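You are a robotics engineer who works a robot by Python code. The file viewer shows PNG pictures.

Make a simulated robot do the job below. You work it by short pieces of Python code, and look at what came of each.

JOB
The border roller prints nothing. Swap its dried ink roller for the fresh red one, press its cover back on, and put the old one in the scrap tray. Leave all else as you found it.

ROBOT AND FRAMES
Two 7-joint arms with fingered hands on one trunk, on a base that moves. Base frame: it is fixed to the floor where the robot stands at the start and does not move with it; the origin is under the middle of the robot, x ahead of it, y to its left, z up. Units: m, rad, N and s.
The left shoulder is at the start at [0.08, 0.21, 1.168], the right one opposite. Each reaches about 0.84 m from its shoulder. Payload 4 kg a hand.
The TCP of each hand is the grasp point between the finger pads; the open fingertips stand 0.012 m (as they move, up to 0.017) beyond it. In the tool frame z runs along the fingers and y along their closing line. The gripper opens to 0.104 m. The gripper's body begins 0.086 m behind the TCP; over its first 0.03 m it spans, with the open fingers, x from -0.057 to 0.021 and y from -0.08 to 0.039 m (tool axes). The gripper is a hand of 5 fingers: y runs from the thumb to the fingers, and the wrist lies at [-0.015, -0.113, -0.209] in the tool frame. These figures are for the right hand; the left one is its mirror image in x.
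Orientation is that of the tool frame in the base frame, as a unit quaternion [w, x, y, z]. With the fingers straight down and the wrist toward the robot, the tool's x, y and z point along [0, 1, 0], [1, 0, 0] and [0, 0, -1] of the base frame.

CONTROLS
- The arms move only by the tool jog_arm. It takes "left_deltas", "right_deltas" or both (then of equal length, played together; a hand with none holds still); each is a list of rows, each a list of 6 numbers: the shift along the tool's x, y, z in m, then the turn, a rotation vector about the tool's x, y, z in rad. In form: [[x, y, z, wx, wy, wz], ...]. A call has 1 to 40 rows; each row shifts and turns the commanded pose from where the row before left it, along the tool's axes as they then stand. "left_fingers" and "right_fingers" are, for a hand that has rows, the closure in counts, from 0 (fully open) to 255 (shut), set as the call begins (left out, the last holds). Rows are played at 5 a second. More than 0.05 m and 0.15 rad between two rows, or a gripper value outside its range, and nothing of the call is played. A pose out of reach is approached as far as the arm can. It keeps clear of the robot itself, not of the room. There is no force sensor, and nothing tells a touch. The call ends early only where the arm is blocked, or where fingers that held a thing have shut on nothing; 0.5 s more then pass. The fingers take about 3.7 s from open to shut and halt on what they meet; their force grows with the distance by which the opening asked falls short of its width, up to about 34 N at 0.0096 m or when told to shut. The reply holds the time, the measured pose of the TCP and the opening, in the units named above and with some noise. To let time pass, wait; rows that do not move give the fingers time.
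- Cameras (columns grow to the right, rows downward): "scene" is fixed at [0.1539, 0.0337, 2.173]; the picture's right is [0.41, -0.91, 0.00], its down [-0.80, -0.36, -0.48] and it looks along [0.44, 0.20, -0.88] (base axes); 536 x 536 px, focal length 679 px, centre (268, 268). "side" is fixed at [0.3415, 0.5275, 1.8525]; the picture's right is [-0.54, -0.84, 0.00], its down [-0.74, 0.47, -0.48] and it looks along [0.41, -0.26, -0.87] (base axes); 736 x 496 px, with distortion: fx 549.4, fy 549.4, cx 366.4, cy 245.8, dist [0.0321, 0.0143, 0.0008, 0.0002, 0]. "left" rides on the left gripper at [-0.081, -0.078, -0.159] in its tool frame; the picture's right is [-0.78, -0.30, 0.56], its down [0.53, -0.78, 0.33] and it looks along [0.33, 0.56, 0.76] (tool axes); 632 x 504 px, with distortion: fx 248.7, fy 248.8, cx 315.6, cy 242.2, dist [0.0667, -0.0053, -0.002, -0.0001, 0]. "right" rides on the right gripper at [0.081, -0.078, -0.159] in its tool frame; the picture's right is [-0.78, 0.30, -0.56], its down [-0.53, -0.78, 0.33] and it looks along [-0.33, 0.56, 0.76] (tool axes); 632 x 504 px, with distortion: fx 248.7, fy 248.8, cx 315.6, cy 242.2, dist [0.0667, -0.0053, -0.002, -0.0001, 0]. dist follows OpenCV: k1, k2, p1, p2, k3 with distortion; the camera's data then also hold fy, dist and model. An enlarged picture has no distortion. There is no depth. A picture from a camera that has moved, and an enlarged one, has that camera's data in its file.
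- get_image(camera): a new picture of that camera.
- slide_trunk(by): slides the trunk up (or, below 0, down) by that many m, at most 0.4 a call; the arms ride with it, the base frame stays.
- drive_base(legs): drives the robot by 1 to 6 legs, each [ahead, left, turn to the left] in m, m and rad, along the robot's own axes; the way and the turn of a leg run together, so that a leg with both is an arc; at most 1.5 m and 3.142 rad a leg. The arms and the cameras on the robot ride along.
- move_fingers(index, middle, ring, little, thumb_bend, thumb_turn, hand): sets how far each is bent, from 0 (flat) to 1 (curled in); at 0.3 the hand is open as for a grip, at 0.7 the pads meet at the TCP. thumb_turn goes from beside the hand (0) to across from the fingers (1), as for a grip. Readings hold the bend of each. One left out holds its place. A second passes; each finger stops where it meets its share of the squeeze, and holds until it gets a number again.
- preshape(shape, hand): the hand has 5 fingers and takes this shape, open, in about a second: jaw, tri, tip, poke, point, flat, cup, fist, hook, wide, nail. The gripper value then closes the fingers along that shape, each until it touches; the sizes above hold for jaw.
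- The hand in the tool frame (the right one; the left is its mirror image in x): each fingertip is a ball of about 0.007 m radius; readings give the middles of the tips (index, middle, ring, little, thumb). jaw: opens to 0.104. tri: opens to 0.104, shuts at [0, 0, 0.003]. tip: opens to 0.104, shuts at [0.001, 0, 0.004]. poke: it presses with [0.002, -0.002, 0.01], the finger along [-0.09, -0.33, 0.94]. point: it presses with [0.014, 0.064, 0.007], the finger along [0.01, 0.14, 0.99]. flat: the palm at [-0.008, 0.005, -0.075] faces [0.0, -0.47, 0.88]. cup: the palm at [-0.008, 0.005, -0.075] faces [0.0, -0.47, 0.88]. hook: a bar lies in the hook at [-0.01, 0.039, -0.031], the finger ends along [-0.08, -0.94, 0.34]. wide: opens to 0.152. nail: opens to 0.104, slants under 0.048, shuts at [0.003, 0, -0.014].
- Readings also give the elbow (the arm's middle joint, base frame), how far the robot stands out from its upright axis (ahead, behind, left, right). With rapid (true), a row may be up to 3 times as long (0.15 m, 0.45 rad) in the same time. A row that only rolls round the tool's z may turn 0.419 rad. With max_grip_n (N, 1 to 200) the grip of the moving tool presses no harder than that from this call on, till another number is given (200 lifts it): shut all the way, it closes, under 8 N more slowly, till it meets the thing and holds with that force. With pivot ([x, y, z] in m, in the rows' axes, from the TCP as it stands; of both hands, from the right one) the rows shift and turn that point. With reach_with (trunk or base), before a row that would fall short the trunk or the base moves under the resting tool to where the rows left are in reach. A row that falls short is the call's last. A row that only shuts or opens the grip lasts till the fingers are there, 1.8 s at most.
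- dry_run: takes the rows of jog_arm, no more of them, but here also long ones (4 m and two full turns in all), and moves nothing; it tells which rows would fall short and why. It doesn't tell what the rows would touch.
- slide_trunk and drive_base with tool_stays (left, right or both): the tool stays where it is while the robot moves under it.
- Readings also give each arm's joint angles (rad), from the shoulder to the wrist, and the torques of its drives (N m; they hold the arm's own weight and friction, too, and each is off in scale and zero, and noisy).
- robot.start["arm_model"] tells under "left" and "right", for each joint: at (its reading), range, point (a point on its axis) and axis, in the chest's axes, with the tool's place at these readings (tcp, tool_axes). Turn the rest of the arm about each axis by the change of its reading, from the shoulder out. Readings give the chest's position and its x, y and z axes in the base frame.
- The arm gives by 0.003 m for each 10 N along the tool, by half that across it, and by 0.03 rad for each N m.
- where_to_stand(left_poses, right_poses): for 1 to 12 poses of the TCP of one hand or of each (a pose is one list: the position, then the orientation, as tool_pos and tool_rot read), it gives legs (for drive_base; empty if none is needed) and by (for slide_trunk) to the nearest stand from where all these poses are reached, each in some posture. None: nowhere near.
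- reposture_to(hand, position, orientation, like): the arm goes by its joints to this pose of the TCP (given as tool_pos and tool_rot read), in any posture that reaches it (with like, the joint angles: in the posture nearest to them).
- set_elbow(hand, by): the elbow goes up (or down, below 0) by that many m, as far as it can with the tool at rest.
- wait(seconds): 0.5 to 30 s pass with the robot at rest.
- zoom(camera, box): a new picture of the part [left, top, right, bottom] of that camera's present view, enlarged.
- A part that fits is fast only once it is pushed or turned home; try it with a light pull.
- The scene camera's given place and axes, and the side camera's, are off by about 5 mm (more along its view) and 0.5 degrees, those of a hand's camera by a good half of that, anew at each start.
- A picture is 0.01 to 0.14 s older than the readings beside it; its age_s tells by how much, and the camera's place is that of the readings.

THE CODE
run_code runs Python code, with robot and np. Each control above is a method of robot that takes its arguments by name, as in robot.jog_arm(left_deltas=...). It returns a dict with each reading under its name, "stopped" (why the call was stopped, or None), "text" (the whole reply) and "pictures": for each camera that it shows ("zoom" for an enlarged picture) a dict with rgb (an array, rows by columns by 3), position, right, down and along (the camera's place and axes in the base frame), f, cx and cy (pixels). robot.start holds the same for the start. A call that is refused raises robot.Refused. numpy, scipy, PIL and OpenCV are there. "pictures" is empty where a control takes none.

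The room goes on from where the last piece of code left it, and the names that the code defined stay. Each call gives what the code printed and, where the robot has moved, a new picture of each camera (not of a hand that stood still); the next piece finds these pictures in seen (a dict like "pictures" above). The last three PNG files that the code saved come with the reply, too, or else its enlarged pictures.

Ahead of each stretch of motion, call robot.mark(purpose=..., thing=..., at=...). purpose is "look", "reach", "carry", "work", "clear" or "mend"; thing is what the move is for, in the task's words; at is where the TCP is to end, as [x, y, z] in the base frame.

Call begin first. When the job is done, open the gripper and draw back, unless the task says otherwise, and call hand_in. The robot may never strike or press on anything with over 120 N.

Request:
begin()

```text
The code runs in /workdir/runs/start0.
t: 0.0
left_tool_pos: [0.4542, 0.2203, 0.9634]
left_tool_rot: [-0.001, 0.707, 0.707, -0.001]
left_gripper_width: 0.1039
left_shape: jaw
left_bend: [0.3, 0.3, 0.3, 0.3, 0.3, 0.97]
left_fingertips: [[-0.0062, 0.0578, 0.0035], [0.0115, 0.0592, 0.0036], [0.028, 0.0611, 0.0005], [0.043, 0.057, -0.0193], [0.0002, -0.0585, 0.0026]]
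left_joint angles: [0.117, 0.538, -0.023, 2.119, 0.075, -2.009, -0.04]
left_joint torques: [0.32, 9.16, 0.36, 3.23, 0.04, 0.88, -0.02]
left_elbow: [0.2151, 0.2257, 0.8998]
right_tool_pos: [0.512, -0.2179, 0.959]
right_tool_rot: [-0.001, 0.707, 0.707, 0.0]
right_gripper_width: 0.1039
right_shape: jaw
right_bend: [0.3, 0.3, 0.3, 0.3, 0.3, 0.97]
right_fingertips: [[0.0058, 0.0578, 0.0024], [-0.0111, 0.0591, 0.0044], [-0.0275, 0.059, 0.0005], [-0.043, 0.0568, -0.019], [-0.001, -0.0582, 0.0023]]
right_joint angles: [-0.059, 0.634, 0.162, 1.897, -0.035, -1.878, -0.126]
right_joint torques: [-0.19, 9.32, -0.08, 3.81, 0.07, 0.88, -0.03]
right_elbow: [0.2392, -0.1964, 0.9124]
trunk travel left (down, up): [-0.543, 0.297]
robot x, y, heading: [-0.0, 0.0028, -0.002]
stands out: [0.589, 0.27, 0.283, 0.28]
chest position: [0.0012, -0.0007, 1.1681]
chest axes: [[1.0, 0.0, -0.0025], [0.0, 1.0, -0.0001], [0.0025, 0.0001, 1.0]]
at 0 s; pictures: scene, right, left, side
```

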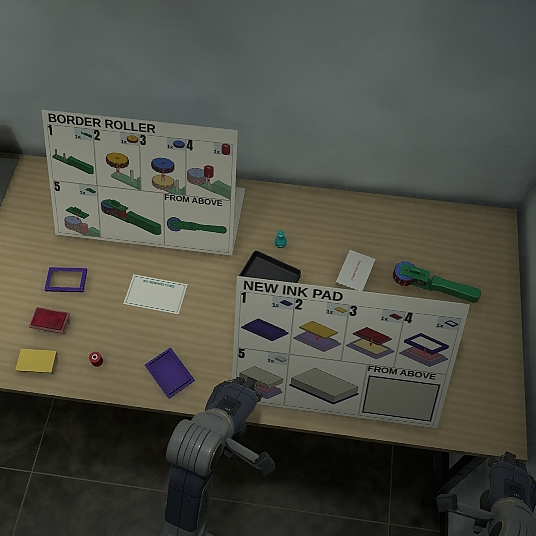

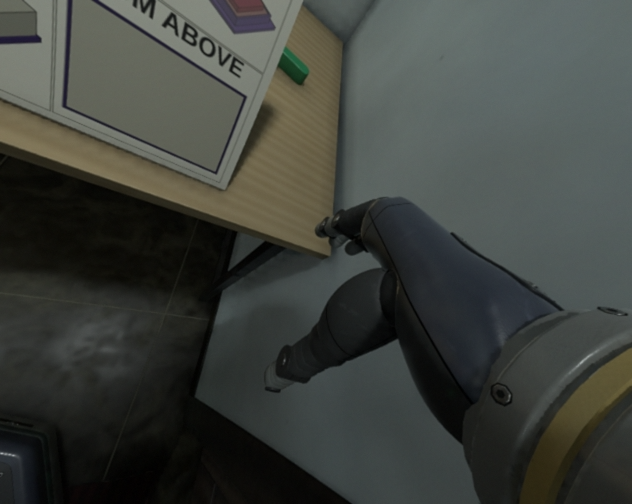

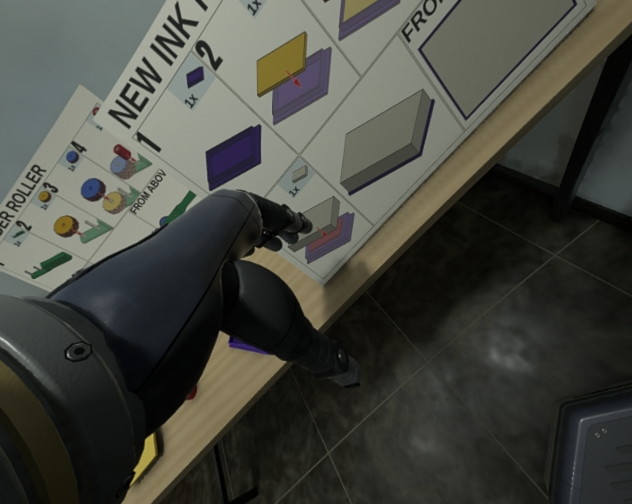

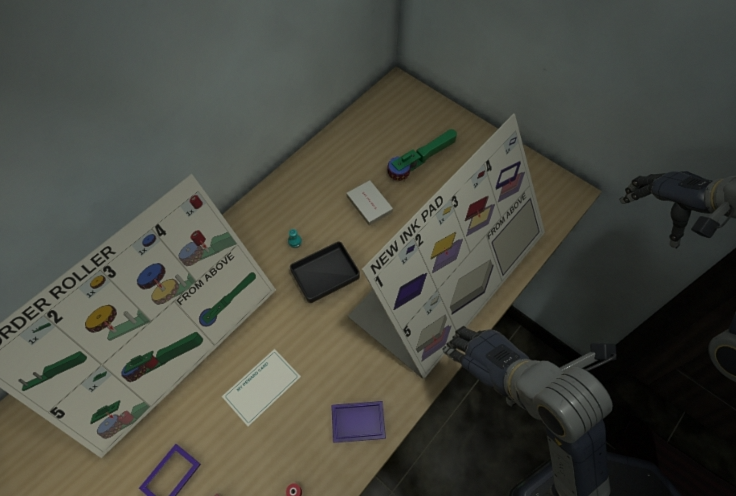

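```python
from PIL import Image
import cv2
print(robot.start.keys())
print(robot.start['arm_model'])
def zz(cam,box,name):
    r=robot.zoom(camera=cam,box=box)
    p=r['pictures']['zoom']
    Image.fromarray(p['rgb']).save(name+'.png')
    return p
z1=zz('scene',[35,100,250,260],'z1')
z2=zz('scene',[385,235,485,325],'z2')
z3=zz('side',[375,110,470,195],'z3')
for k,v in z2.items():
    if k!='rgb': print(k,v)
print(z2['rgb'].shape)
```

```text
dict_keys(['stopped', 'text', 't', 'left_tool_pos', 'left_tool_rot', 'left_gripper_width', 'left_shape', 'left_bend', 'left_fingertips', 'left_joint angles', 'left_joint torques', 'left_elbow', 'right_tool_pos', 'right_tool_rot', 'right_gripper_width', 'right_shape', 'right_bend', 'right_fingertips', 'right_joint angles', 'right_joint torques', 'right_elbow', 'trunk travel left (down, up)', 'robot x, y, heading', 'stands out', 'chest position', 'chest axes', 'pictures', 'arm_model'])
{'left': {'at': [0.11676, 0.53739, -0.02199, 2.11831, 0.07522, -2.00922, -0.03962], 'range': [[-1.8675, 1.8675], [-1.15192, 2.16421], [-2.56563, 2.56563], [0.03491, 2.56563], [-2.86234, 2.86234], [-2.00713, 2.00713], [-3.00197, 3.00197]], 'point': [[0.0769, 0.2099, 0.0703], [0.0771, 0.2099, 0.0003], [0.1231, 0.2153, -0.0769], [0.2132, 0.2263, -0.2673], [0.2401, 0.2279, -0.173], [0.3347, 0.2351, 0.0076], [0.377, 0.2351, -0.0482]], 'axis': [[-0.0025, -0.0001, 1.0], [0.1166, -0.9932, 0.0002], [-0.5105, -0.0597, 0.8578], [0.0978, -0.9951, -0.0111], [-0.4636, -0.0357, -0.8853], [0.0314, -0.9992, 0.0238], [-0.6049, 0.0, 0.7963]], 'slides': [False, False, False, False, False, False, False], 'tcp': [0.4489, 0.2202, -0.2012], 'tool_axes': [[0.0001, 1.0, 0.0001], [1.0, -0.0001, 0.0039], [0.0039, 0.0001, -1.0]]}, 'right': {'at': [-0.05969, 0.63408, 0.16301, 1.897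, -0.0356, -1.87885, -0.12601], 'range': [[-1.8675, 1.8675], [-1.15192, 2.16421], [-2.56563, 2.56563], [0.03491, 2.56563], [-2.86234, 2.86234], [-2.00713, 2.00713], [-3.00197, 3.00197]], 'point': [[0.0769, -0.2101, 0.0703], [0.0771, -0.2101, 0.0003], [0.1305, -0.2069, -0.0721], [0.2391, -0.1972, -0.2527], [0.2774, -0.2086, -0.1631], [0.3935, -0.2331, 0.0028], [0.4359, -0.2331, -0.053]], 'axis': [[0.0025, 0.0001, -1.0], [0.0597, -0.9982, 0.0001], [0.5934, 0.0355, -0.8041], [-0.0713, -0.9928, -0.0964], [0.5693, -0.1198, 0.8133], [-0.1003, -0.9921, -0.0759], [0.605, -0.0003, -0.7963]], 'slides': [False, False, False, False, False, False, False], 'tcp': [0.5078, -0.2181, -0.206], 'tool_axes': [[0.0003, 1.0, -0.0001], [1.0, -0.0003, 0.0039], [0.0039, -0.0001, -1.0]]}}
position [0.1539 0.0337 2.173 ]
right [ 0.4079 -0.913   0.    ]
down [-0.8007 -0.3577 -0.4805]
along [ 0.4387  0.196  -0.877 ]
f 3641.1
cx -627.1
cy 203.7
age_s 0.086
(536, 536, 3)
at 0 s; pictures: z1.png, z2.png, z3.png
```

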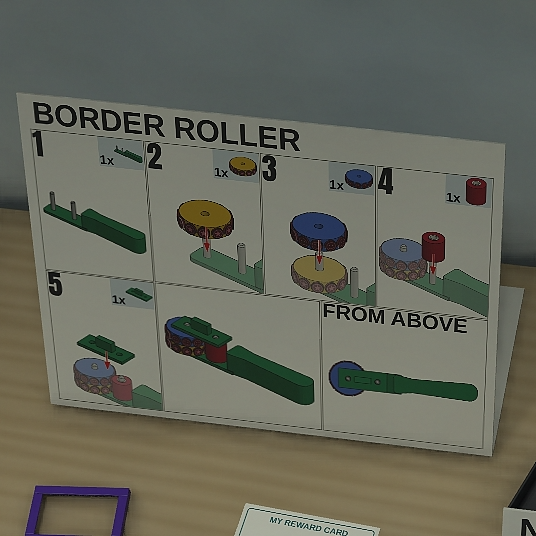

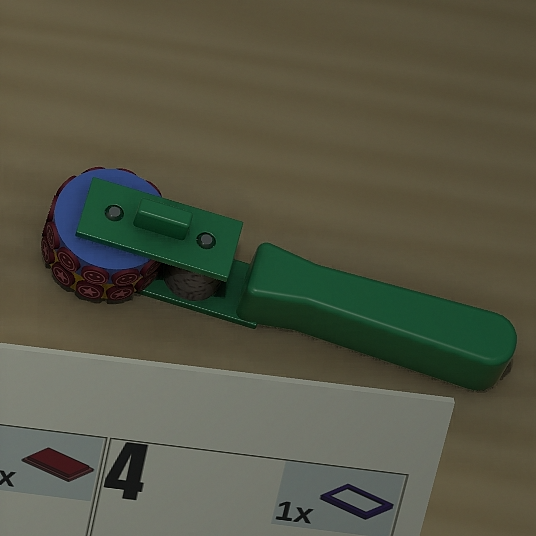

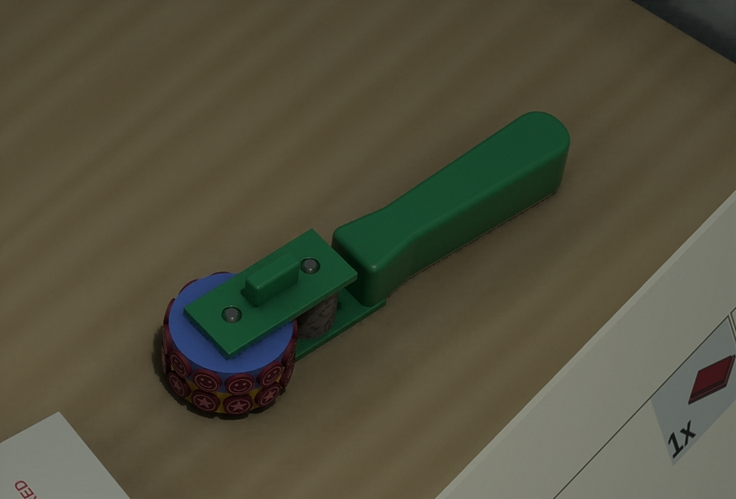

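```python
z4=zz('scene',[140,125,240,225],'z4')
z5=zz('scene',[50,315,140,405],'z5')
z6=zz('side',[270,170,400,310],'z6')
```

```text
at 0 s; pictures: z4.png, z5.png, z6.png
```

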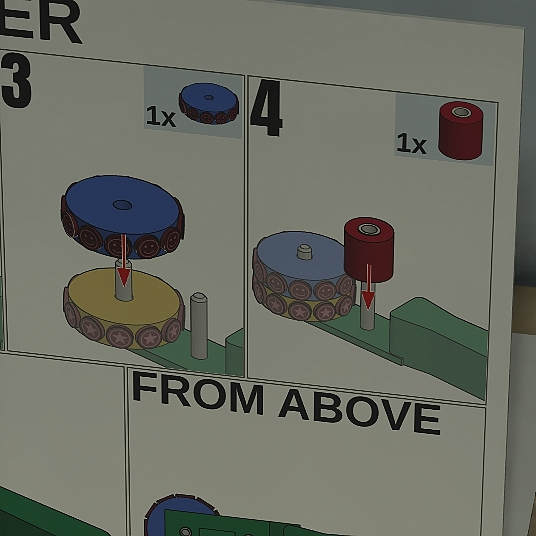

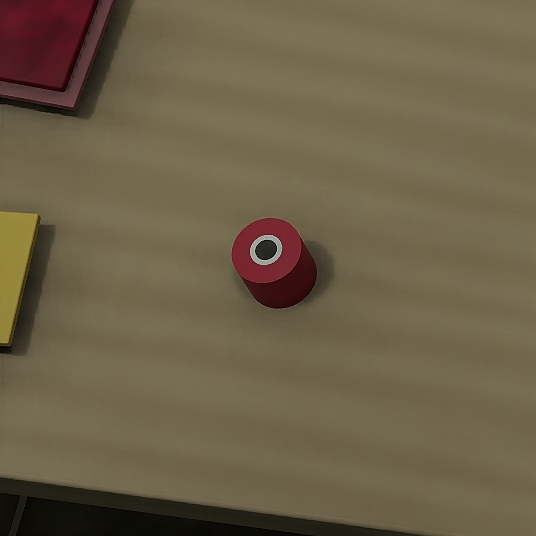

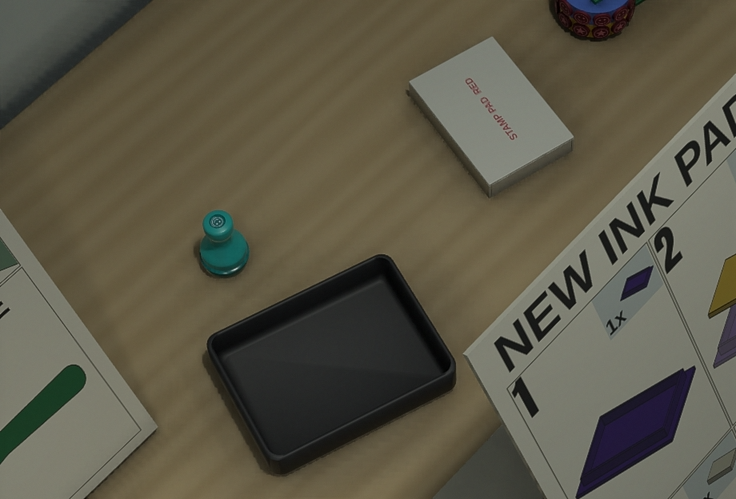

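```python
z7=zz('side',[240,420,352,496],'z7')
z8=zz('side',[40,300,220,460],'z8')
z9=zz('side',[130,180,280,330],'z9')
```

```text
at 0 s; pictures: z7.png, z8.png, z9.png
```

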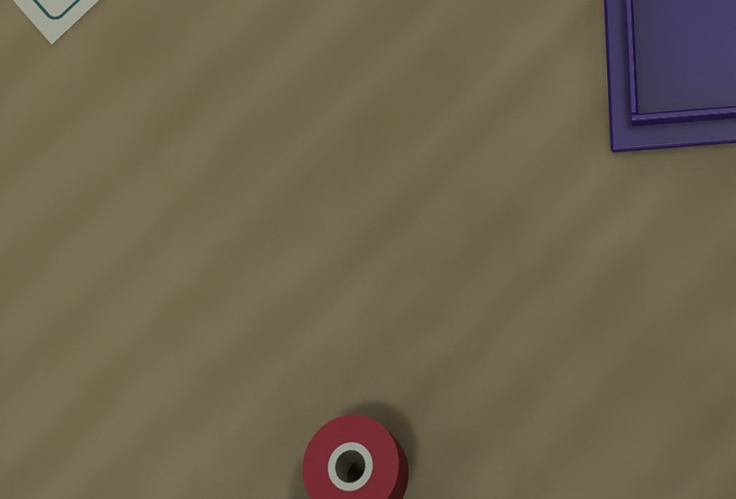

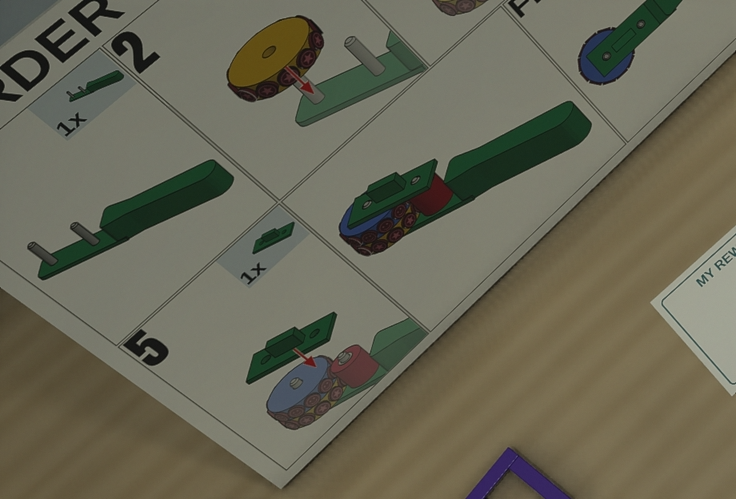

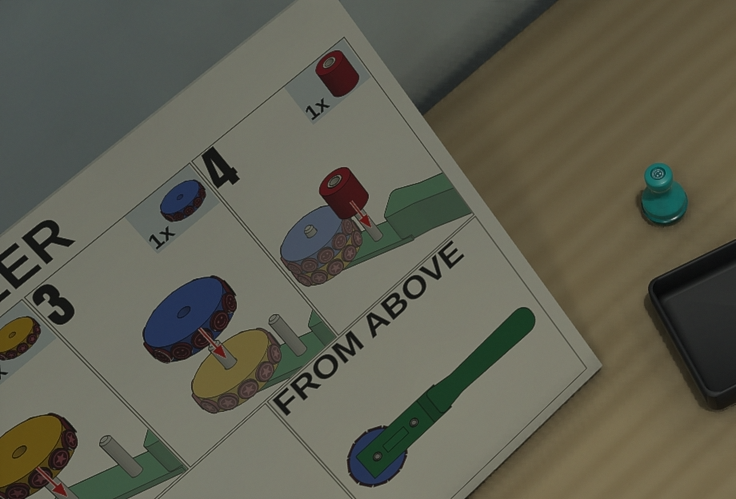

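```python
from scipy.spatial.transform import Rotation as Rot
np.set_printoptions(precision=4,suppress=True,linewidth=160)
P0=robot.start['pictures']
for k,p in P0.items(): print(k,{a:b for a,b in p.items() if a!='rgb'})
def ray(p,u,v):
    fx=p['f']; fy=p.get('fy',fx)
    if 'dist' in p and p['dist'] is not None:
        K=np.array([[fx,0,p['cx']],[0,fy,p['cy']],[0,0,1.]])
        x,y=cv2.undistortPoints(np.array([[[u,v]]],float),K,np.array(p['dist'],float))[0,0]
    else: x,y=(u-p['cx'])/fx,(v-p['cy'])/fy
    d=x*np.array(p['right'])+y*np.array(p['down'])+np.array(p['along'])
    return np.array(p['position'],float),d/np.linalg.norm(d)
def proj(p,X):
    X=np.atleast_2d(X)-np.array(p['position'])
    c=np.stack([X@np.array(p['right']),X@np.array(p['down']),X@np.array(p['along'])],1)
    fx=p['f']; fy=p.get('fy',fx)
    K=np.array([[fx,0,p['cx']],[0,fy,p['cy']],[0,0,1.]])
    d=np.array(p['dist'],float) if p.get('dist') is not None else np.zeros(5)
    return cv2.projectPoints(c,np.zeros(3),np.zeros(3),K,d)[0][:,0]
def tri(*obs):
    A=np.zeros((3,3));b=np.zeros(3);rs=[]
    for p,u,v in obs:
        o,d=ray(p,u,v);M=np.eye(3)-np.outer(d,d);A+=M;b+=M@o;rs.append((o,M))
    X=np.linalg.solve(A,b)
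    return X,np.array([np.linalg.norm(M@(X-o)) for o,M in rs])
def onz(p,u,v,z):
    o,d=ray(p,u,v);return o+d*(z-o[2])/d[2]
print('pin1',tri((z2,114,212),(z3,232,314)))
print('pin2',tri((z2,206,240),(z3,310,265)))
print('cov corners')
for a,b in [((92,178),(183,311)),((76,233),(228,355)),((243,221),(313,229)),((227,277),(357,273))]:
    print(tri((z2,*a),(z3,*b)))
print('red',tri((z5,266,249.5),(z7,350,466)))
S,D=P0['scene'],P0['side']
print('card top',tri((S,237,276),(D,363,269)),tri((S,469,309),(D,515,114)))
print('card bot',tri((S,437,427),(D,544,235)))
print('table corner',tri((S,517,209),(D,397,66)))
print('reward',tri((S,123,304),(D,247,425)),tri((S,187,284),(D,274,349)),tri((S,180,313),(D,300,376)))
print('card2',tri((S,233,254),(D,275,291)),tri((S,237,131),(D,191,175)),tri((S,55,234),(D,103,457)))
print('table near corner',tri((P0['right'],330,257),(D,600,189)))
print('card bot',tri((P0['right'],225,190),(D,544,235)),tri((P0['left'],325,284),(D,424,377)))
```

```text
scene {'position': array([0.1539, 0.0337, 2.173 ]), 'right': array([ 0.4079, -0.913 ,  0.    ]), 'down': array([-0.8007, -0.3577, -0.4805]), 'along': array([ 0.4387,  0.196 , -0.877 ]), 'f': 679.3, 'cx': 268.0, 'cy': 268.0, 'age_s': 0.086}
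right {'position': array([ 0.4353, -0.1351,  1.1184]), 'right': array([ 0.2967, -0.7771,  0.5551]), 'down': array([-0.778 , -0.5337, -0.3314]), 'along': array([ 0.5538, -0.3336, -0.7629]), 'f': 248.7, 'cx': 315.6, 'cy': 242.2, 'fy': 248.8, 'dist': array([ 0.0667, -0.0053, -0.002 , -0.0001,  0.    ]), 'model': 'radial', 'age_s': 0.094}
left {'position': array([0.3768, 0.1396, 1.1242]), 'right': array([-0.2964, -0.7765, -0.5561]), 'down': array([-0.7774,  0.5344, -0.3318]), 'along': array([ 0.5547,  0.3339, -0.7621]), 'f': 248.7, 'cx': 315.6, 'cy': 242.2, 'fy': 248.8, 'dist': array([ 0.0667, -0.0053, -0.002 , -0.0001,  0.    ]), 'model': 'radial', 'age_s': 0.071}
side {'position': array([0.3415, 0.5275, 1.8525]), 'right': array([-0.5422, -0.8403,  0.    ]), 'down': array([-0.7352,  0.4744, -0.4842]), 'along': array([ 0.4069, -0.2625, -0.8749]), 'f': 549.4, 'cx': 366.4, 'cy': 245.8, 'fy': 549.4, 'dist': array([0.0321, 0.0143, 0.0008, 0.0002, 0.    ]), 'model': 'radial', 'age_s': 0.091}
pin1 (array([0.9432, 0.0479, 0.8478]), array([0.0041, 0.0041]))
pin2 (array([0.9461, 0.009 , 0.8481]), array([0.0041, 0.0041]))
cov corners
(array([0.9567, 0.0615, 0.8447]), array([0.004, 0.004]))
(array([0.9291, 0.0592, 0.8452]), array([0.0043, 0.0043]))
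(array([ 0.9603, -0.0022,  0.8483]), array([0.0037, 0.0037]))
(array([ 0.9331, -0.0042,  0.8479]), array([0.0041, 0.0041]))
red (array([0.4856, 0.5836, 0.8201]), array([0.0009, 0.0009]))
card top (array([0.6659, 0.3231, 1.0792]), array([0.0029, 0.0029])) (array([ 0.7775, -0.0819,  1.0811]), array([0.0066, 0.0066]))
card bot (array([ 0.6382, -0.1241,  0.8133]), array([0.0004, 0.0004]))
table corner (array([ 1.2259, -0.1407,  0.8182]), array([0.0041, 0.0041]))
reward (array([0.6316, 0.6032, 0.7903]), array([0.0039, 0.0039])) (array([0.7313, 0.4923, 0.7988]), array([0.003, 0.003])) (array([0.6604, 0.4751, 0.7924]), array([0.0009, 0.0009]))
card2 (array([0.8437, 0.4309, 0.798 ]), array([0.0011, 0.0011])) (array([0.9815, 0.4731, 1.0721]), array([0.0055, 0.0055])) (array([0.7235, 0.8421, 0.7946]), array([0.0025, 0.0025]))
table near corner (array([ 0.6602, -0.3127,  0.8038]), array([0.0057, 0.0057]))
card bot (array([ 0.6345, -0.1165,  0.8253]), array([0.0001, 0.0001])) (array([0.5239, 0.2807, 0.8243]), array([0.0006, 0.0006]))
at 0 s; pictures: none, as the robot has not moved
```

```python
h1=zz('side',[610,150,736,260],'h1')
h2=zz('side',[420,300,650,496],'h2')
h3=zz('scene',[150,365,300,515],'h3')
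```

```text
at 0 s; pictures: h1.png, h2.png, h3.png
```

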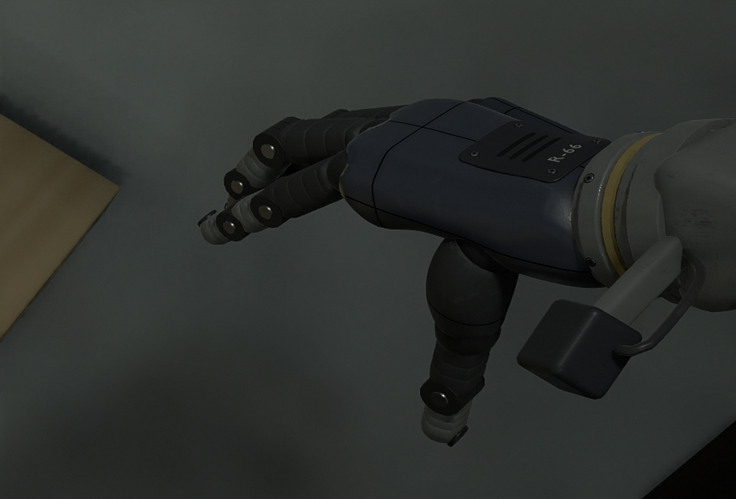

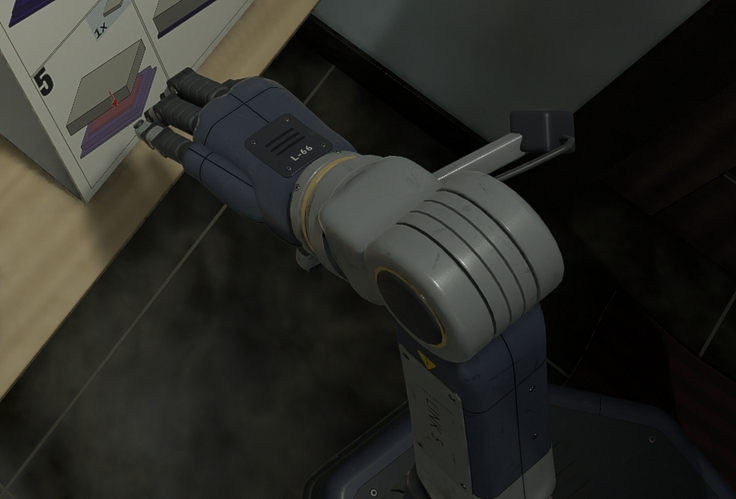

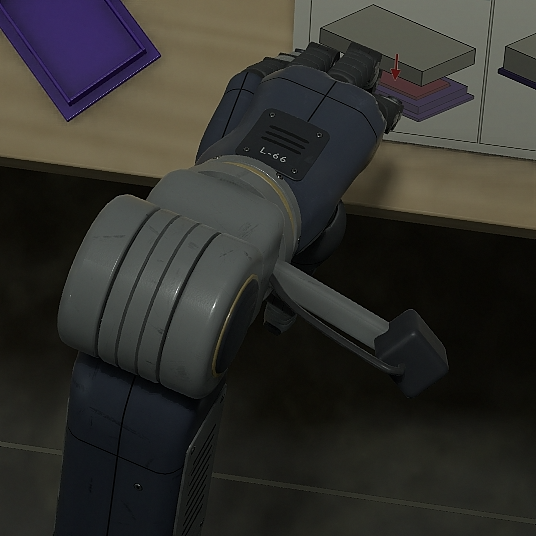

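```python
h4=zz('right',[230,170,500,410],'h4')
h5=zz('right',[240,10,380,120],'h5')
h6=zz('scene',[420,420,536,536],'h6')
```

```text
at 0 s; pictures: h4.png, h5.png, h6.png
```

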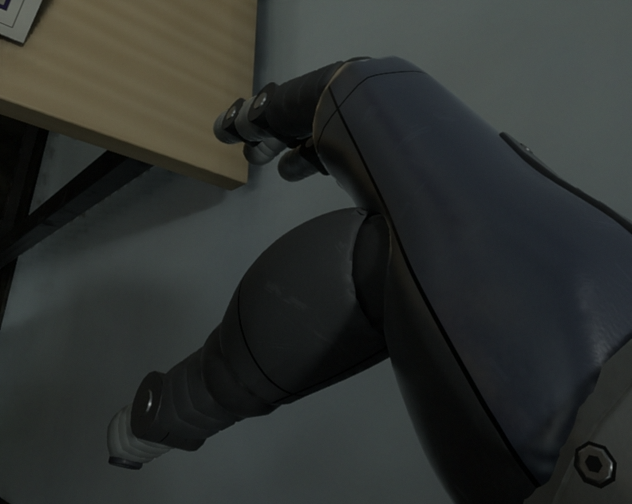

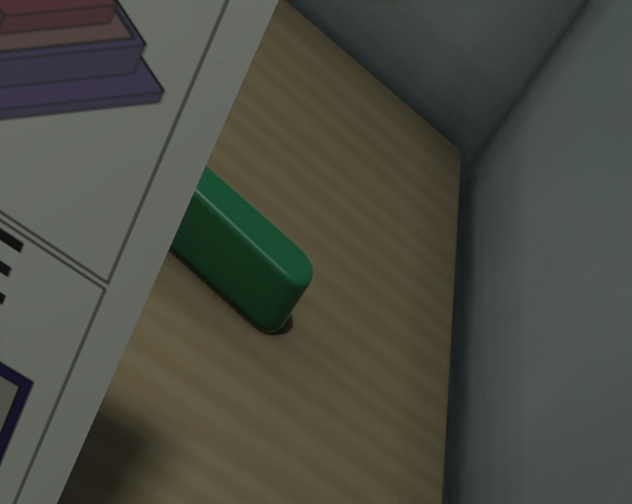

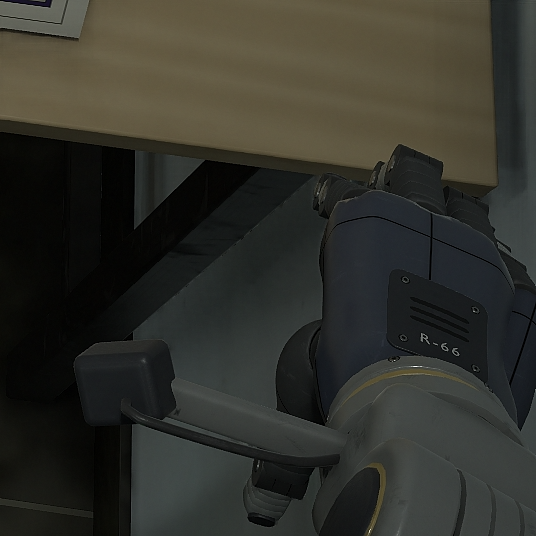

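```python
def zoom(cam,box):
    return robot.zoom(camera=cam,box=[int(round(b)) for b in box])['pictures']['zoom']
def gray(p): return cv2.cvtColor(p['rgb'],cv2.COLOR_RGB2GRAY).astype(np.float32)
def pproj(p,X):
    X=np.asarray(X)-np.array(p['position'])
    z=X@np.array(p['along'])
    return np.stack([p['cx']+p['f']*(X@np.array(p['right']))/z,p['cy']+p.get('fy',p['f'])*(X@np.array(p['down']))/z],-1)
def zoom_at(cam,pfull,X,mag=4):
    H,W=pfull['rgb'].shape[:2]
    u,v=proj(pfull,X)[0]
    if not(5<u<W-5 and 5<v<H-5): return None
    w,h=W/mag,H/mag
    l=np.clip(u-w/2,0,W-w);t=np.clip(v-h/2,0,H-h)
    return zoom(cam,[l,t,l+w,t+h])
def rect(p,C,e1,e2,half,res,col=False):
    n=int(round(half/res));g=np.arange(-n,n+1)*res
    X=C+g[None,:,None]*e1+g[:,None,None]*e2
    uv=pproj(p,X).astype(np.float32)
    return cv2.remap(p['rgb'] if col else gray(p),uv[...,0],uv[...,1],cv2.INTER_LINEAR)
def match(C,e1,e2,cams,ref='scene',res=0.0005,ht=0.02,hs=0.05):
    pr=zoom_at(ref,P0[ref],C); T=cv2.GaussianBlur(rect(pr,C,e1,e2,ht,res),(0,0),1)
    out=[(ref,pr,*pproj(pr,C),1.0)]
    for c in cams:
        p=zoom_at(c,P0[c],C,3)
        if p is None: continue
        I=cv2.GaussianBlur(rect(p,C,e1,e2,hs,res),(0,0),1)
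        m=cv2.matchTemplate(I,T,cv2.TM_CCOEFF_NORMED)
        j,i=np.unravel_index(m.argmax(),m.shape)
        if m.max()<0.85 or min(i,j)==0 or max(i,j)==m.shape[0]-1: continue
        di=0.5*(m[j,i-1]-m[j,i+1])/(m[j,i-1]-2*m[j,i]+m[j,i+1]);dj=0.5*(m[j-1,i]-m[j+1,i])/(m[j-1,i]-2*m[j,i]+m[j+1,i])
        o=(m.shape[0]-1)/2
        out.append((c,p,*pproj(p,C+(i+di-o)*res*e1+(j+dj-o)*res*e2),float(m.max())))
    return out
def unit(v): v=np.array(v,float); return v/np.linalg.norm(v)
def onplane(p,u,v,C,n):
    o,d=ray(p,u,v);return o+d*((C-o)@n)/(d@n)
TL=np.array([0.6659,0.3231,1.0792]);TR=np.array([0.7775,-0.0819,1.0811]);BR=np.array([0.6382,-0.1241,0.8133])
e1=unit(TR-TL);n1=unit(np.cross(e1,BR-TR));e2=np.cross(n1,e1)
tracks=[]
import time
t0=time.time()
for uv in [(256,288),(325,297),(292,304),(350,312),(410,321),(449,324),(246,353),(280,357),(367,372),(432,380),(367,410),(425,412),(258,390)]:
    C=onplane(S,*uv,TL,n1);m=match(C,e1,e2,['side','left','right'])
    print(uv,[(a[0],round(a[4],2)) for a in m])
    if len(m)>1: tracks.append(m)
print(time.time()-t0)
Image.fromarray(np.zeros((8,8,3),np.uint8)).save('blank.png')
```

```text
(256, 288) [('scene', 1.0), ('side', 0.99), ('left', 0.97)]
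(325, 297) [('scene', 1.0), ('side', 0.99)]
(292, 304) [('scene', 1.0), ('side', 0.99), ('left', 0.99)]
(350, 312) [('scene', 1.0), ('side', 0.99)]
(410, 321) [('scene', 1.0), ('side', 0.99)]
(449, 324) [('scene', 1.0), ('side', 0.98)]
(246, 353) [('scene', 1.0), ('side', 0.99)]
(280, 357) [('scene', 1.0), ('side', 0.98), ('left', 0.97)]
(367, 372) [('scene', 1.0), ('side', 0.98), ('left', 0.99)]
(432, 380) [('scene', 1.0), ('side', 0.98), ('right', 0.98)]
(367, 410) [('scene', 1.0), ('side', 0.98), ('left', 0.98), ('right', 0.98)]
(425, 412) [('scene', 1.0), ('side', 0.98)]
(258, 390) [('scene', 1.0)]
13.563348054885864
at 0 s; pictures: blank.png
```

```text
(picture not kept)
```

```python
A=np.array([0.8437,0.4309,0.798]);B=np.array([0.9815,0.4731,1.0721]);Cc=np.array([0.7235,0.8421,0.7946])
f1=unit(A-Cc);n2=unit(np.cross(f1,A-B));f2=np.cross(n2,f1)
for uv in [(100,124),(145,127),(52,135),(97,138),(143,142),(189,147),(58,190),(175,200),(215,203),(118,160),(163,165)]:
    C=onplane(S,*uv,A,n2);m=match(C,f1,f2,['side','left'])
    print(uv,[(a[0],round(a[4],2)) for a in m])
    if len(m)>1: tracks.append(m)
ttr=[]
for uv in [(123,304),(187,284),(180,313),(133,274),(160,283)]:
    C=onz(S,*uv,0.795);m=match(C,np.array([1.,0,0]),np.array([0,1.,0]),['side'])
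    print(uv,[(a[0],round(a[4],2)) for a in m])
    if len(m)>1: ttr.append(m)
c1=zoom('scene',[446,170,536,260]);c2=zoom('side',[340,30,463,113])
Image.fromarray(c1['rgb']).save('c1.png');Image.fromarray(c2['rgb']).save('c2.png')
```

```text
(100, 124) [('scene', 1.0), ('side', 0.99), ('left', 0.97)]
(145, 127) [('scene', 1.0), ('side', 0.99), ('left', 0.98)]
(52, 135) [('scene', 1.0), ('left', 0.89)]
(97, 138) [('scene', 1.0), ('side', 0.99), ('left', 0.98)]
(143, 142) [('scene', 1.0), ('side', 0.99), ('left', 0.99)]
(189, 147) [('scene', 1.0), ('side', 1.0), ('left', 0.99)]
(58, 190) [('scene', 1.0), ('side', 0.99)]
(175, 200) [('scene', 1.0), ('side', 0.99), ('left', 0.97)]
(215, 203) [('scene', 1.0), ('side', 0.99)]
(118, 160) [('scene', 1.0), ('side', 0.99), ('left', 0.99)]
(163, 165) [('scene', 1.0), ('side', 1.0), ('left', 0.98)]
(123, 304) [('scene', 1.0), ('side', 0.99)]
(187, 284) [('scene', 1.0), ('side', 0.99)]
(180, 313) [('scene', 1.0), ('side', 0.99)]
(133, 274) [('scene', 1.0), ('side', 0.99)]
(160, 283) [('scene', 1.0), ('side', 0.98)]
at 0 s; pictures: c1.png, c2.png
```

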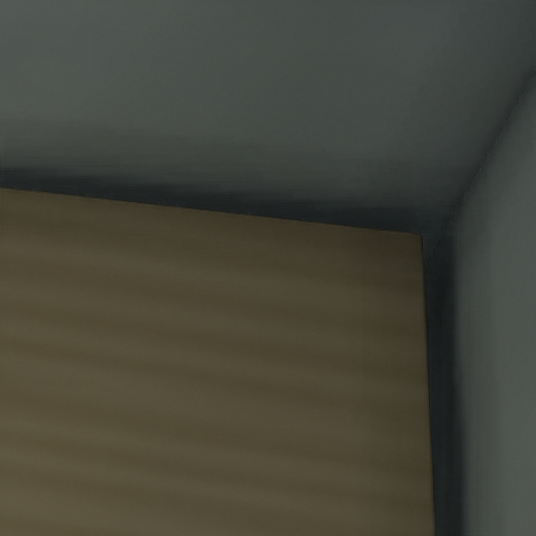

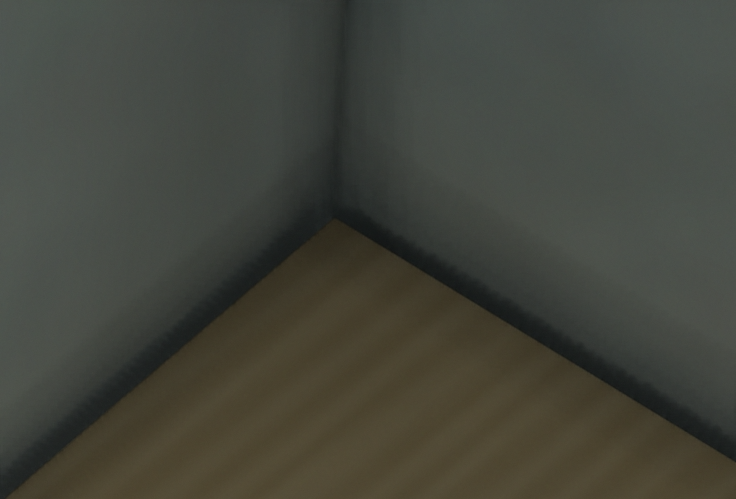

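```python
r=robot.get_image(camera='left'); print(r.keys()); print(r['text'])
for i in range(4):
    r=robot.get_image(camera='left');p=r['pictures']['left'];print(p['position'],p['along'],r.get('left_tool_pos'))
print(h4['position'],h5['position'],P0['right']['position'])
print([m for m in dir(robot) if not m.startswith('_')])
```

```text
dict_keys(['stopped', 'text', 'taken', 'pictures'])
taken
[0.3768 0.1396 1.1242] [ 0.5547  0.3339 -0.7621] None
[0.3768 0.1396 1.1242] [ 0.5547  0.3339 -0.7621] None
[0.3768 0.1396 1.1242] [ 0.5547  0.3339 -0.7621] None
[0.3768 0.1396 1.1242] [ 0.5547  0.3339 -0.7621] None
[ 0.4353 -0.1351  1.1184] [ 0.4353 -0.1351  1.1184] [ 0.4353 -0.1351  1.1184]
['Refused', 'start']
at 0 s; pictures: none, as the robot has not moved
```

```python
from scipy.optimize import least_squares
CAMS=['scene','side','left','right']
def axes(p): 
    M=np.stack([p['right'],p['down'],p['along']],1); U,_,V=np.linalg.svd(M); return U@V
def corr(p,c6):
    M=axes(p);q=dict(p);q['position']=np.array(p['position'])+M@c6[:3]
    M=M@Rot.from_rotvec(c6[3:]).as_matrix()
    q['right'],q['down'],q['along']=M[:,0],M[:,1],M[:,2];return q
free=[[a[:4] for a in m] for m in tracks]
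free+=[[('scene',z2,114,212),('side',z3,232,314)],[('scene',z2,206,240),('side',z3,310,265)],[('scene',z5,266,249.5),('side',z7,350,466)]]
level=[[a[:4] for a in m] for m in ttr]
level+=[[('scene',c1,421,234),('side',c2,335,218),('right',h5,461,151)],[('scene',h6,497,186),('side',h1,119,187),('right',h4,247,182)]]
def ba(free,level,extra=None):
    al=free+level
    X0=np.array([tri(*[o[1:] for o in m])[0] for m in al])
    pre=[[(CAMS.index(c),np.array(p['position']),axes(p),axes(p).T@ray(p,u,v)[1]) for c,p,u,v in m] for m in al]
    def res(x):
        c=x[:24].reshape(4,6);zt=x[24];X=x[25:].reshape(-1,3);r=[]
        Rs=[Rot.from_rotvec(k[3:]).as_matrix() for k in c]
        for m,Xi in zip(pre,X):
            for k,o,M,d in m:
                v=Rs[k].T@(M.T@(Xi-o)-c[k,:3]);v=v/np.linalg.norm(v)
                r+=list((v-d)/(0.0003 if k<2 else 0.001))
        r+=list((X[len(free):,2]-zt)/0.0007)
        for k in range(4):
            s=1 if k<2 else 0.6
            r+=list(c[k,:3]/(s*np.array([.004,.004,.007])))+list(c[k,3:]/(s*0.007))
        return np.array(r)
    s=least_squares(res,np.r_[np.zeros(24),0.8,X0.ravel()],loss='soft_l1',f_scale=2)
    return s.x[:24].reshape(4,6),s.x[24],s.x[25:].reshape(-1,3),s
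cc,zt,X,s=ba(free,level)
print(cc,zt,s.cost);print(X[-10:])
CC=dict(zip(CAMS,cc))
def K(cam,p): return corr(p,CC[cam])
```

```text
[[ 0.0023 -0.0009  0.0003  0.0039 -0.0032  0.0038]
 [-0.0008  0.0014  0.0076 -0.0001  0.0031  0.0033]
 [-0.0005  0.0032  0.0021  0.0022  0.0022  0.0009]
 [ 0.0031 -0.0004 -0.0014  0.002  -0.0001 -0.004 ]] 0.8239465762430211 36.644519242224185
[[ 0.9361  0.0522  0.86  ]
 [ 0.9391  0.0136  0.8597]
 [ 0.4835  0.5792  0.8487]
 [ 0.6227  0.5967  0.8239]
 [ 0.724   0.4901  0.824 ]
 [ 0.654   0.4714  0.8239]
 [ 0.6974  0.6136  0.824 ]
 [ 0.7019  0.5468  0.824 ]
 [ 1.2194 -0.1358  0.824 ]
 [ 0.6472 -0.299   0.8238]]
at 0 s; pictures: none, as the robot has not moved
```

```python
def T2(a,pa,b,pb): return tri((K('scene',a),*pa),(K('side',b),*pb))
print('thumb',T2(h6,(265,500),h1,(440,425)),'index',T2(h6,(330,197),h1,(216,228)))
for a,b in [((92,178),(183,311)),((76,233),(228,355)),((243,221),(313,229)),((227,277),(357,273))]:
    print('cover',T2(z2,a,z3,b))
Sk,Dk=K('scene',S),K('side',D)
print('card top',tri((Sk,237,276),(K('side',z6),464,352)),tri((K('scene',z2),454,398),(Dk,515,114)))
print('card bot',tri((K('right',h4),23,44),(K('scene',h6),79,39)),tri((K('left',P0['left']),325,284),(K('side',h2),88,202)))
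print('card foot',onz(Dk,348,316,zt))
print('card2',tri((Sk,233,254),(Dk,275,291)),tri((Sk,237,131),(Dk,191,175)),tri((Sk,55,234),(Dk,103,457)))
a=zoom('scene',[385,240,445,300]);b=zoom('side',[370,138,444,188]);c=zoom('scene',[230,215,390,300])
for n,p in zip('abc',(a,b,c)): Image.fromarray(p['rgb']).resize((p['rgb'].shape[1]*2,p['rgb'].shape[0]*2),Image.BICUBIC).save(n+'.png'); print(p['f'],p['rgb'].shape)
za,zb,zc=a,b,c
```

```text
thumb (array([ 0.4521, -0.216 ,  0.9577]), array([0.0002, 0.0002])) index (array([ 0.569 , -0.2093,  0.9583]), array([0.0007, 0.0007]))
cover (array([0.9493, 0.0656, 0.8571]), array([0.0003, 0.0003]))
cover (array([0.9222, 0.0634, 0.8576]), array([0.0001, 0.0001]))
cover (array([0.9532, 0.0024, 0.8597]), array([0.0006, 0.0006]))
cover (array([0.9264, 0.0006, 0.8593]), array([0.0001, 0.0001]))
card top (array([0.6644, 0.3251, 1.0877]), array([0.0001, 0.0001])) (array([ 0.777 , -0.0759,  1.0893]), array([0.0013, 0.0013]))
card bot (array([ 0.6346, -0.1182,  0.8277]), array([0.0001, 0.0001])) (array([0.5209, 0.2811, 0.8252]), array([0.0011, 0.0011]))
card foot [0.7034 0.3349 0.8239]
card2 (array([0.8341, 0.4297, 0.8219]), array([0.0027, 0.0027])) (array([0.9733, 0.4708, 1.0845]), array([0.0002, 0.0002])) (array([0.7088, 0.8219, 0.8431]), array([0.0001, 0.0001]))
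6068.4 (536, 536, 3)
5467.9 (499, 736, 3)
2275.7 (536, 536, 3)
at 0 s; pictures: a.png, b.png, c.png
```

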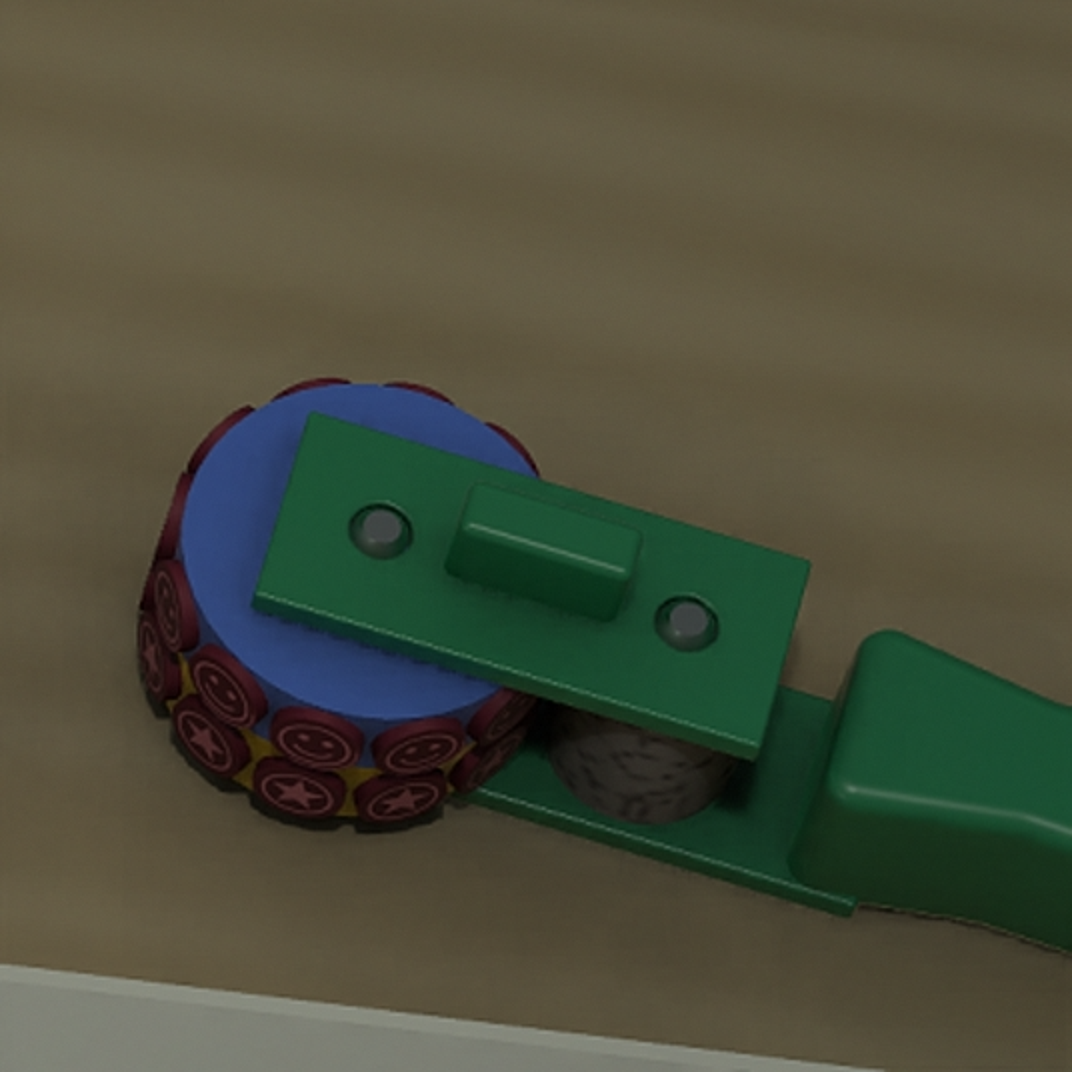

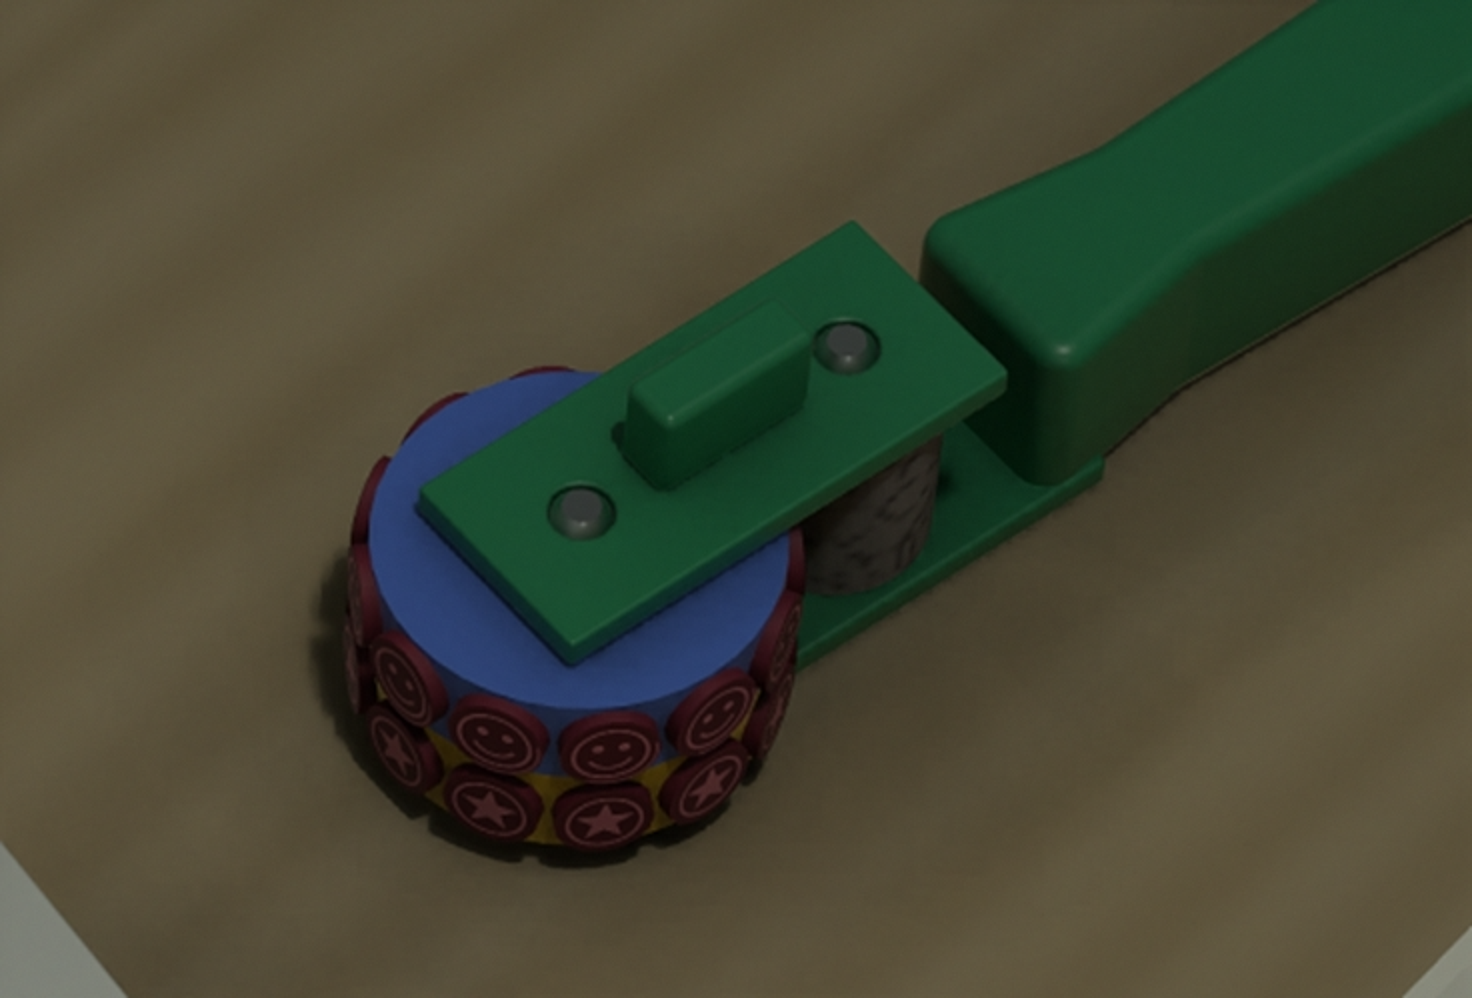

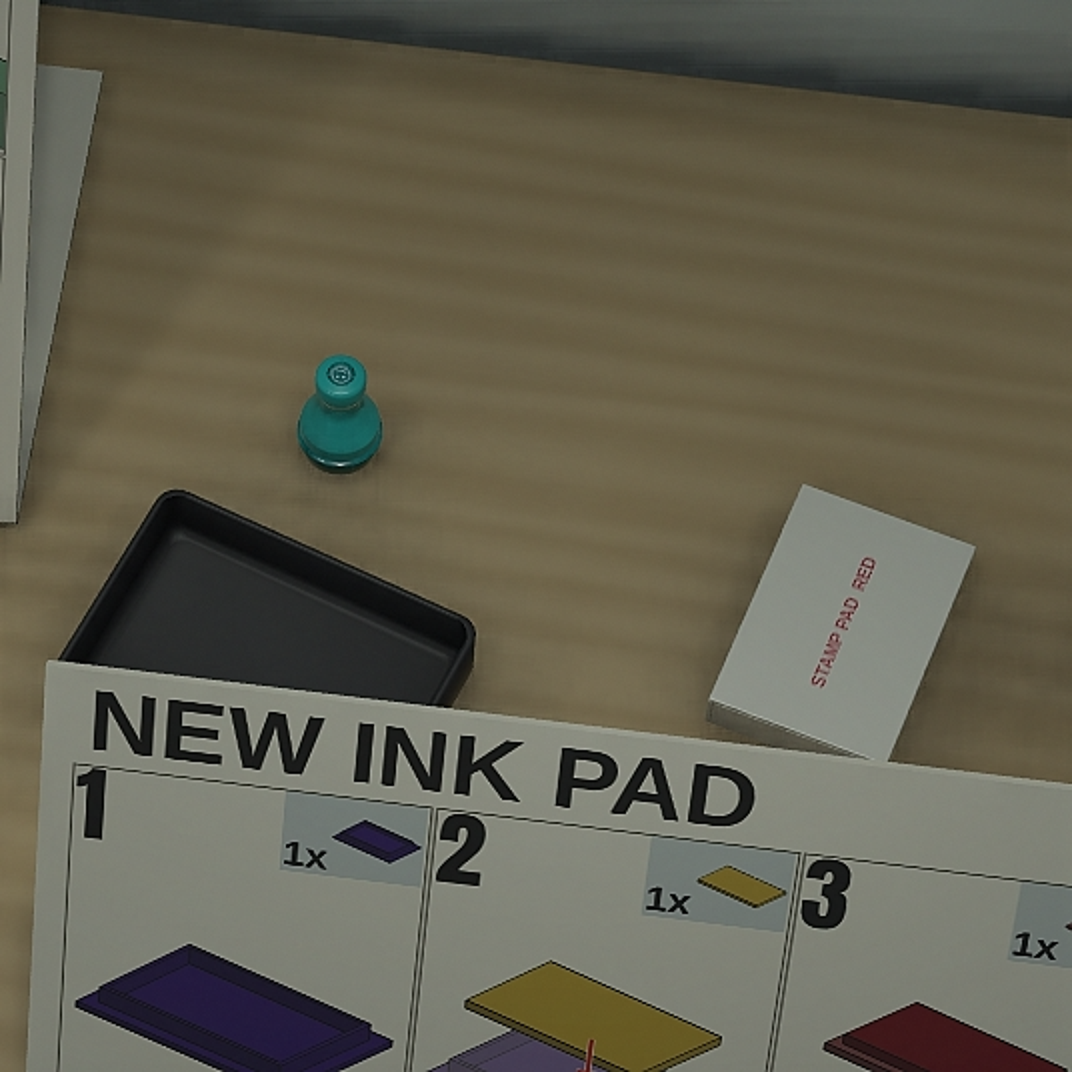

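```python
def H(u,v): return (u/2-0.25,v/2-0.25)
def TT(a,b): return T2(za,H(*a),zb,H(*b))
print('pin1',TT((381,526),(581,506)),'pin2',TT((688,618),(847,342)))
print('hole1',TT((381,530),(581,511)),'hole2',TT((686,622),(846,346)))
for a,b in [((312,411),(418,492)),((254,594),(574,646)),((810,562),(853,220)),((757,744),(1007,373))]: print('corner',TT(a,b))
print('fin top near-left',TT((470,524),(668,416)),'fin top near right',TT((627,572),(808,338)))
print('fin far right',TT((641,530),(775,301)), 'far left',TT((478,484),(632,383)))
print('base plate corner',TT((853,903),(1103,460)))
print('handle corner',TT((848,794),(1062,350)))
Zb=K('side',zb);Za=K('scene',za)
print('fin foot',onz(Zb,*H(665,490),0.8585),onz(Zb,*H(806,407),0.8585),onz(Zb,*H(623,450),0.8585))
print('handle end',onz(K('side',z3),560,120,0.854),onz(K('scene',z2),515,345,0.854))
print('handle mid',onz(K('side',z3),450,165,0.854),onz(K('side',z3),475,203,0.854))
Z6=K('side',z6)
print('tray',T2(zc,H(172,490),z6,(207,340)),T2(zc,H(474,622),z6,(387,254)),[onz(Z6,*q,0.845) for q in [(207,340),(387,254),(457,368),(272,462)]])
print('box',[T2(zc,H(*a),z6,b)[0] for a,b in [((803,485),(409,82)),((975,547),(492,37)),((710,702),(489,184))]],onz(Z6,574,138,0.84))
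print('stamp',T2(zc,H(341,374),z6,(217,221)))
Z5=K('scene',z5);print('red dia',np.linalg.norm(onz(Z5,232,250,.8487)-onz(Z5,301,250,.8487)))
Z7=K('side',z7);print(np.linalg.norm(onz(Z7,303,466,.8487)-onz(Z7,399,466,.8487)),np.linalg.norm(onz(Z7,335,466,.8487)-onz(Z7,365,466,.8487)))
```

```text
pin1 (array([0.9365, 0.0522, 0.8602]), array([0.0001, 0.0001])) pin2 (array([0.9393, 0.0137, 0.8601]), array([0.0002, 0.0002]))
hole1 (array([0.9366, 0.052 , 0.8591]), array([0.0001, 0.0001])) hole2 (array([0.9392, 0.0137, 0.8594]), array([0.0001, 0.0001]))
corner (array([0.9498, 0.0652, 0.8577]), array([0.0003, 0.0003]))
corner (array([0.9215, 0.0635, 0.8593]), array([0.0002, 0.0002]))
corner (array([0.9538, 0.0023, 0.8589]), array([0.0001, 0.0001]))
corner (array([0.9263, 0.0006, 0.8594]), array([0.0003, 0.0003]))
fin top near-left (array([0.9348, 0.0422, 0.871 ]), array([0., 0.])) fin top near right (array([0.9358, 0.0226, 0.8709]), array([0.0004, 0.0004]))
fin far right (array([0.9419, 0.0228, 0.8712]), array([0.0004, 0.0004])) far left (array([0.9405, 0.043 , 0.8713]), array([0.0001, 0.0001]))
base plate corner (array([ 0.928 , -0.0178,  0.8284]), array([0.0001, 0.0001]))
handle corner (array([ 0.9309, -0.0119,  0.849 ]), array([0.0003, 0.0003]))
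fin foot [0.9341 0.0422 0.8585] [0.935  0.0221 0.8585] [0.9413 0.0429 0.8585]
handle end [ 0.9473 -0.1143  0.854 ] [ 0.9468 -0.1154  0.854 ]
handle mid [ 0.9527 -0.0641  0.854 ] [ 0.9321 -0.0609  0.854 ]
tray (array([0.8534, 0.3797, 0.8463]), array([0.0002, 0.0002])) (array([0.8429, 0.2655, 0.8533]), array([0.0012, 0.0012])) [array([0.8539, 0.3795, 0.845 ]), array([0.8458, 0.2635, 0.845 ]), array([0.7609, 0.2693, 0.845 ]), array([0.7681, 0.3864, 0.845 ])]
box [array([0.9453, 0.1862, 0.8395]), array([0.9455, 0.1246, 0.8401]), array([0.856 , 0.185 , 0.8388])] [0.8551 0.124  0.84  ]
stamp (array([0.906 , 0.3405, 0.8687]), array([0., 0.]))
red dia 0.024131820940961474
0.024175787832002818 0.007554929665404741
at 0 s; pictures: none, as the robot has not moved
```

```python
def save(p,name,g=1.0,sc=1):
    im=p['rgb'] if isinstance(p,dict) else p
    im=(255*(im/255.)**g).astype(np.uint8)
    Image.fromarray(im).resize((int(im.shape[1]*sc),int(im.shape[0]*sc)),Image.BICUBIC).save(name+'.png')
save(P0['left'],'a',0.5,2);save(P0['right'],'b',0.5,2);save(P0['side'],'c',0.5,2)
```

```text
at 0 s; pictures: a.png, b.png, c.png
```

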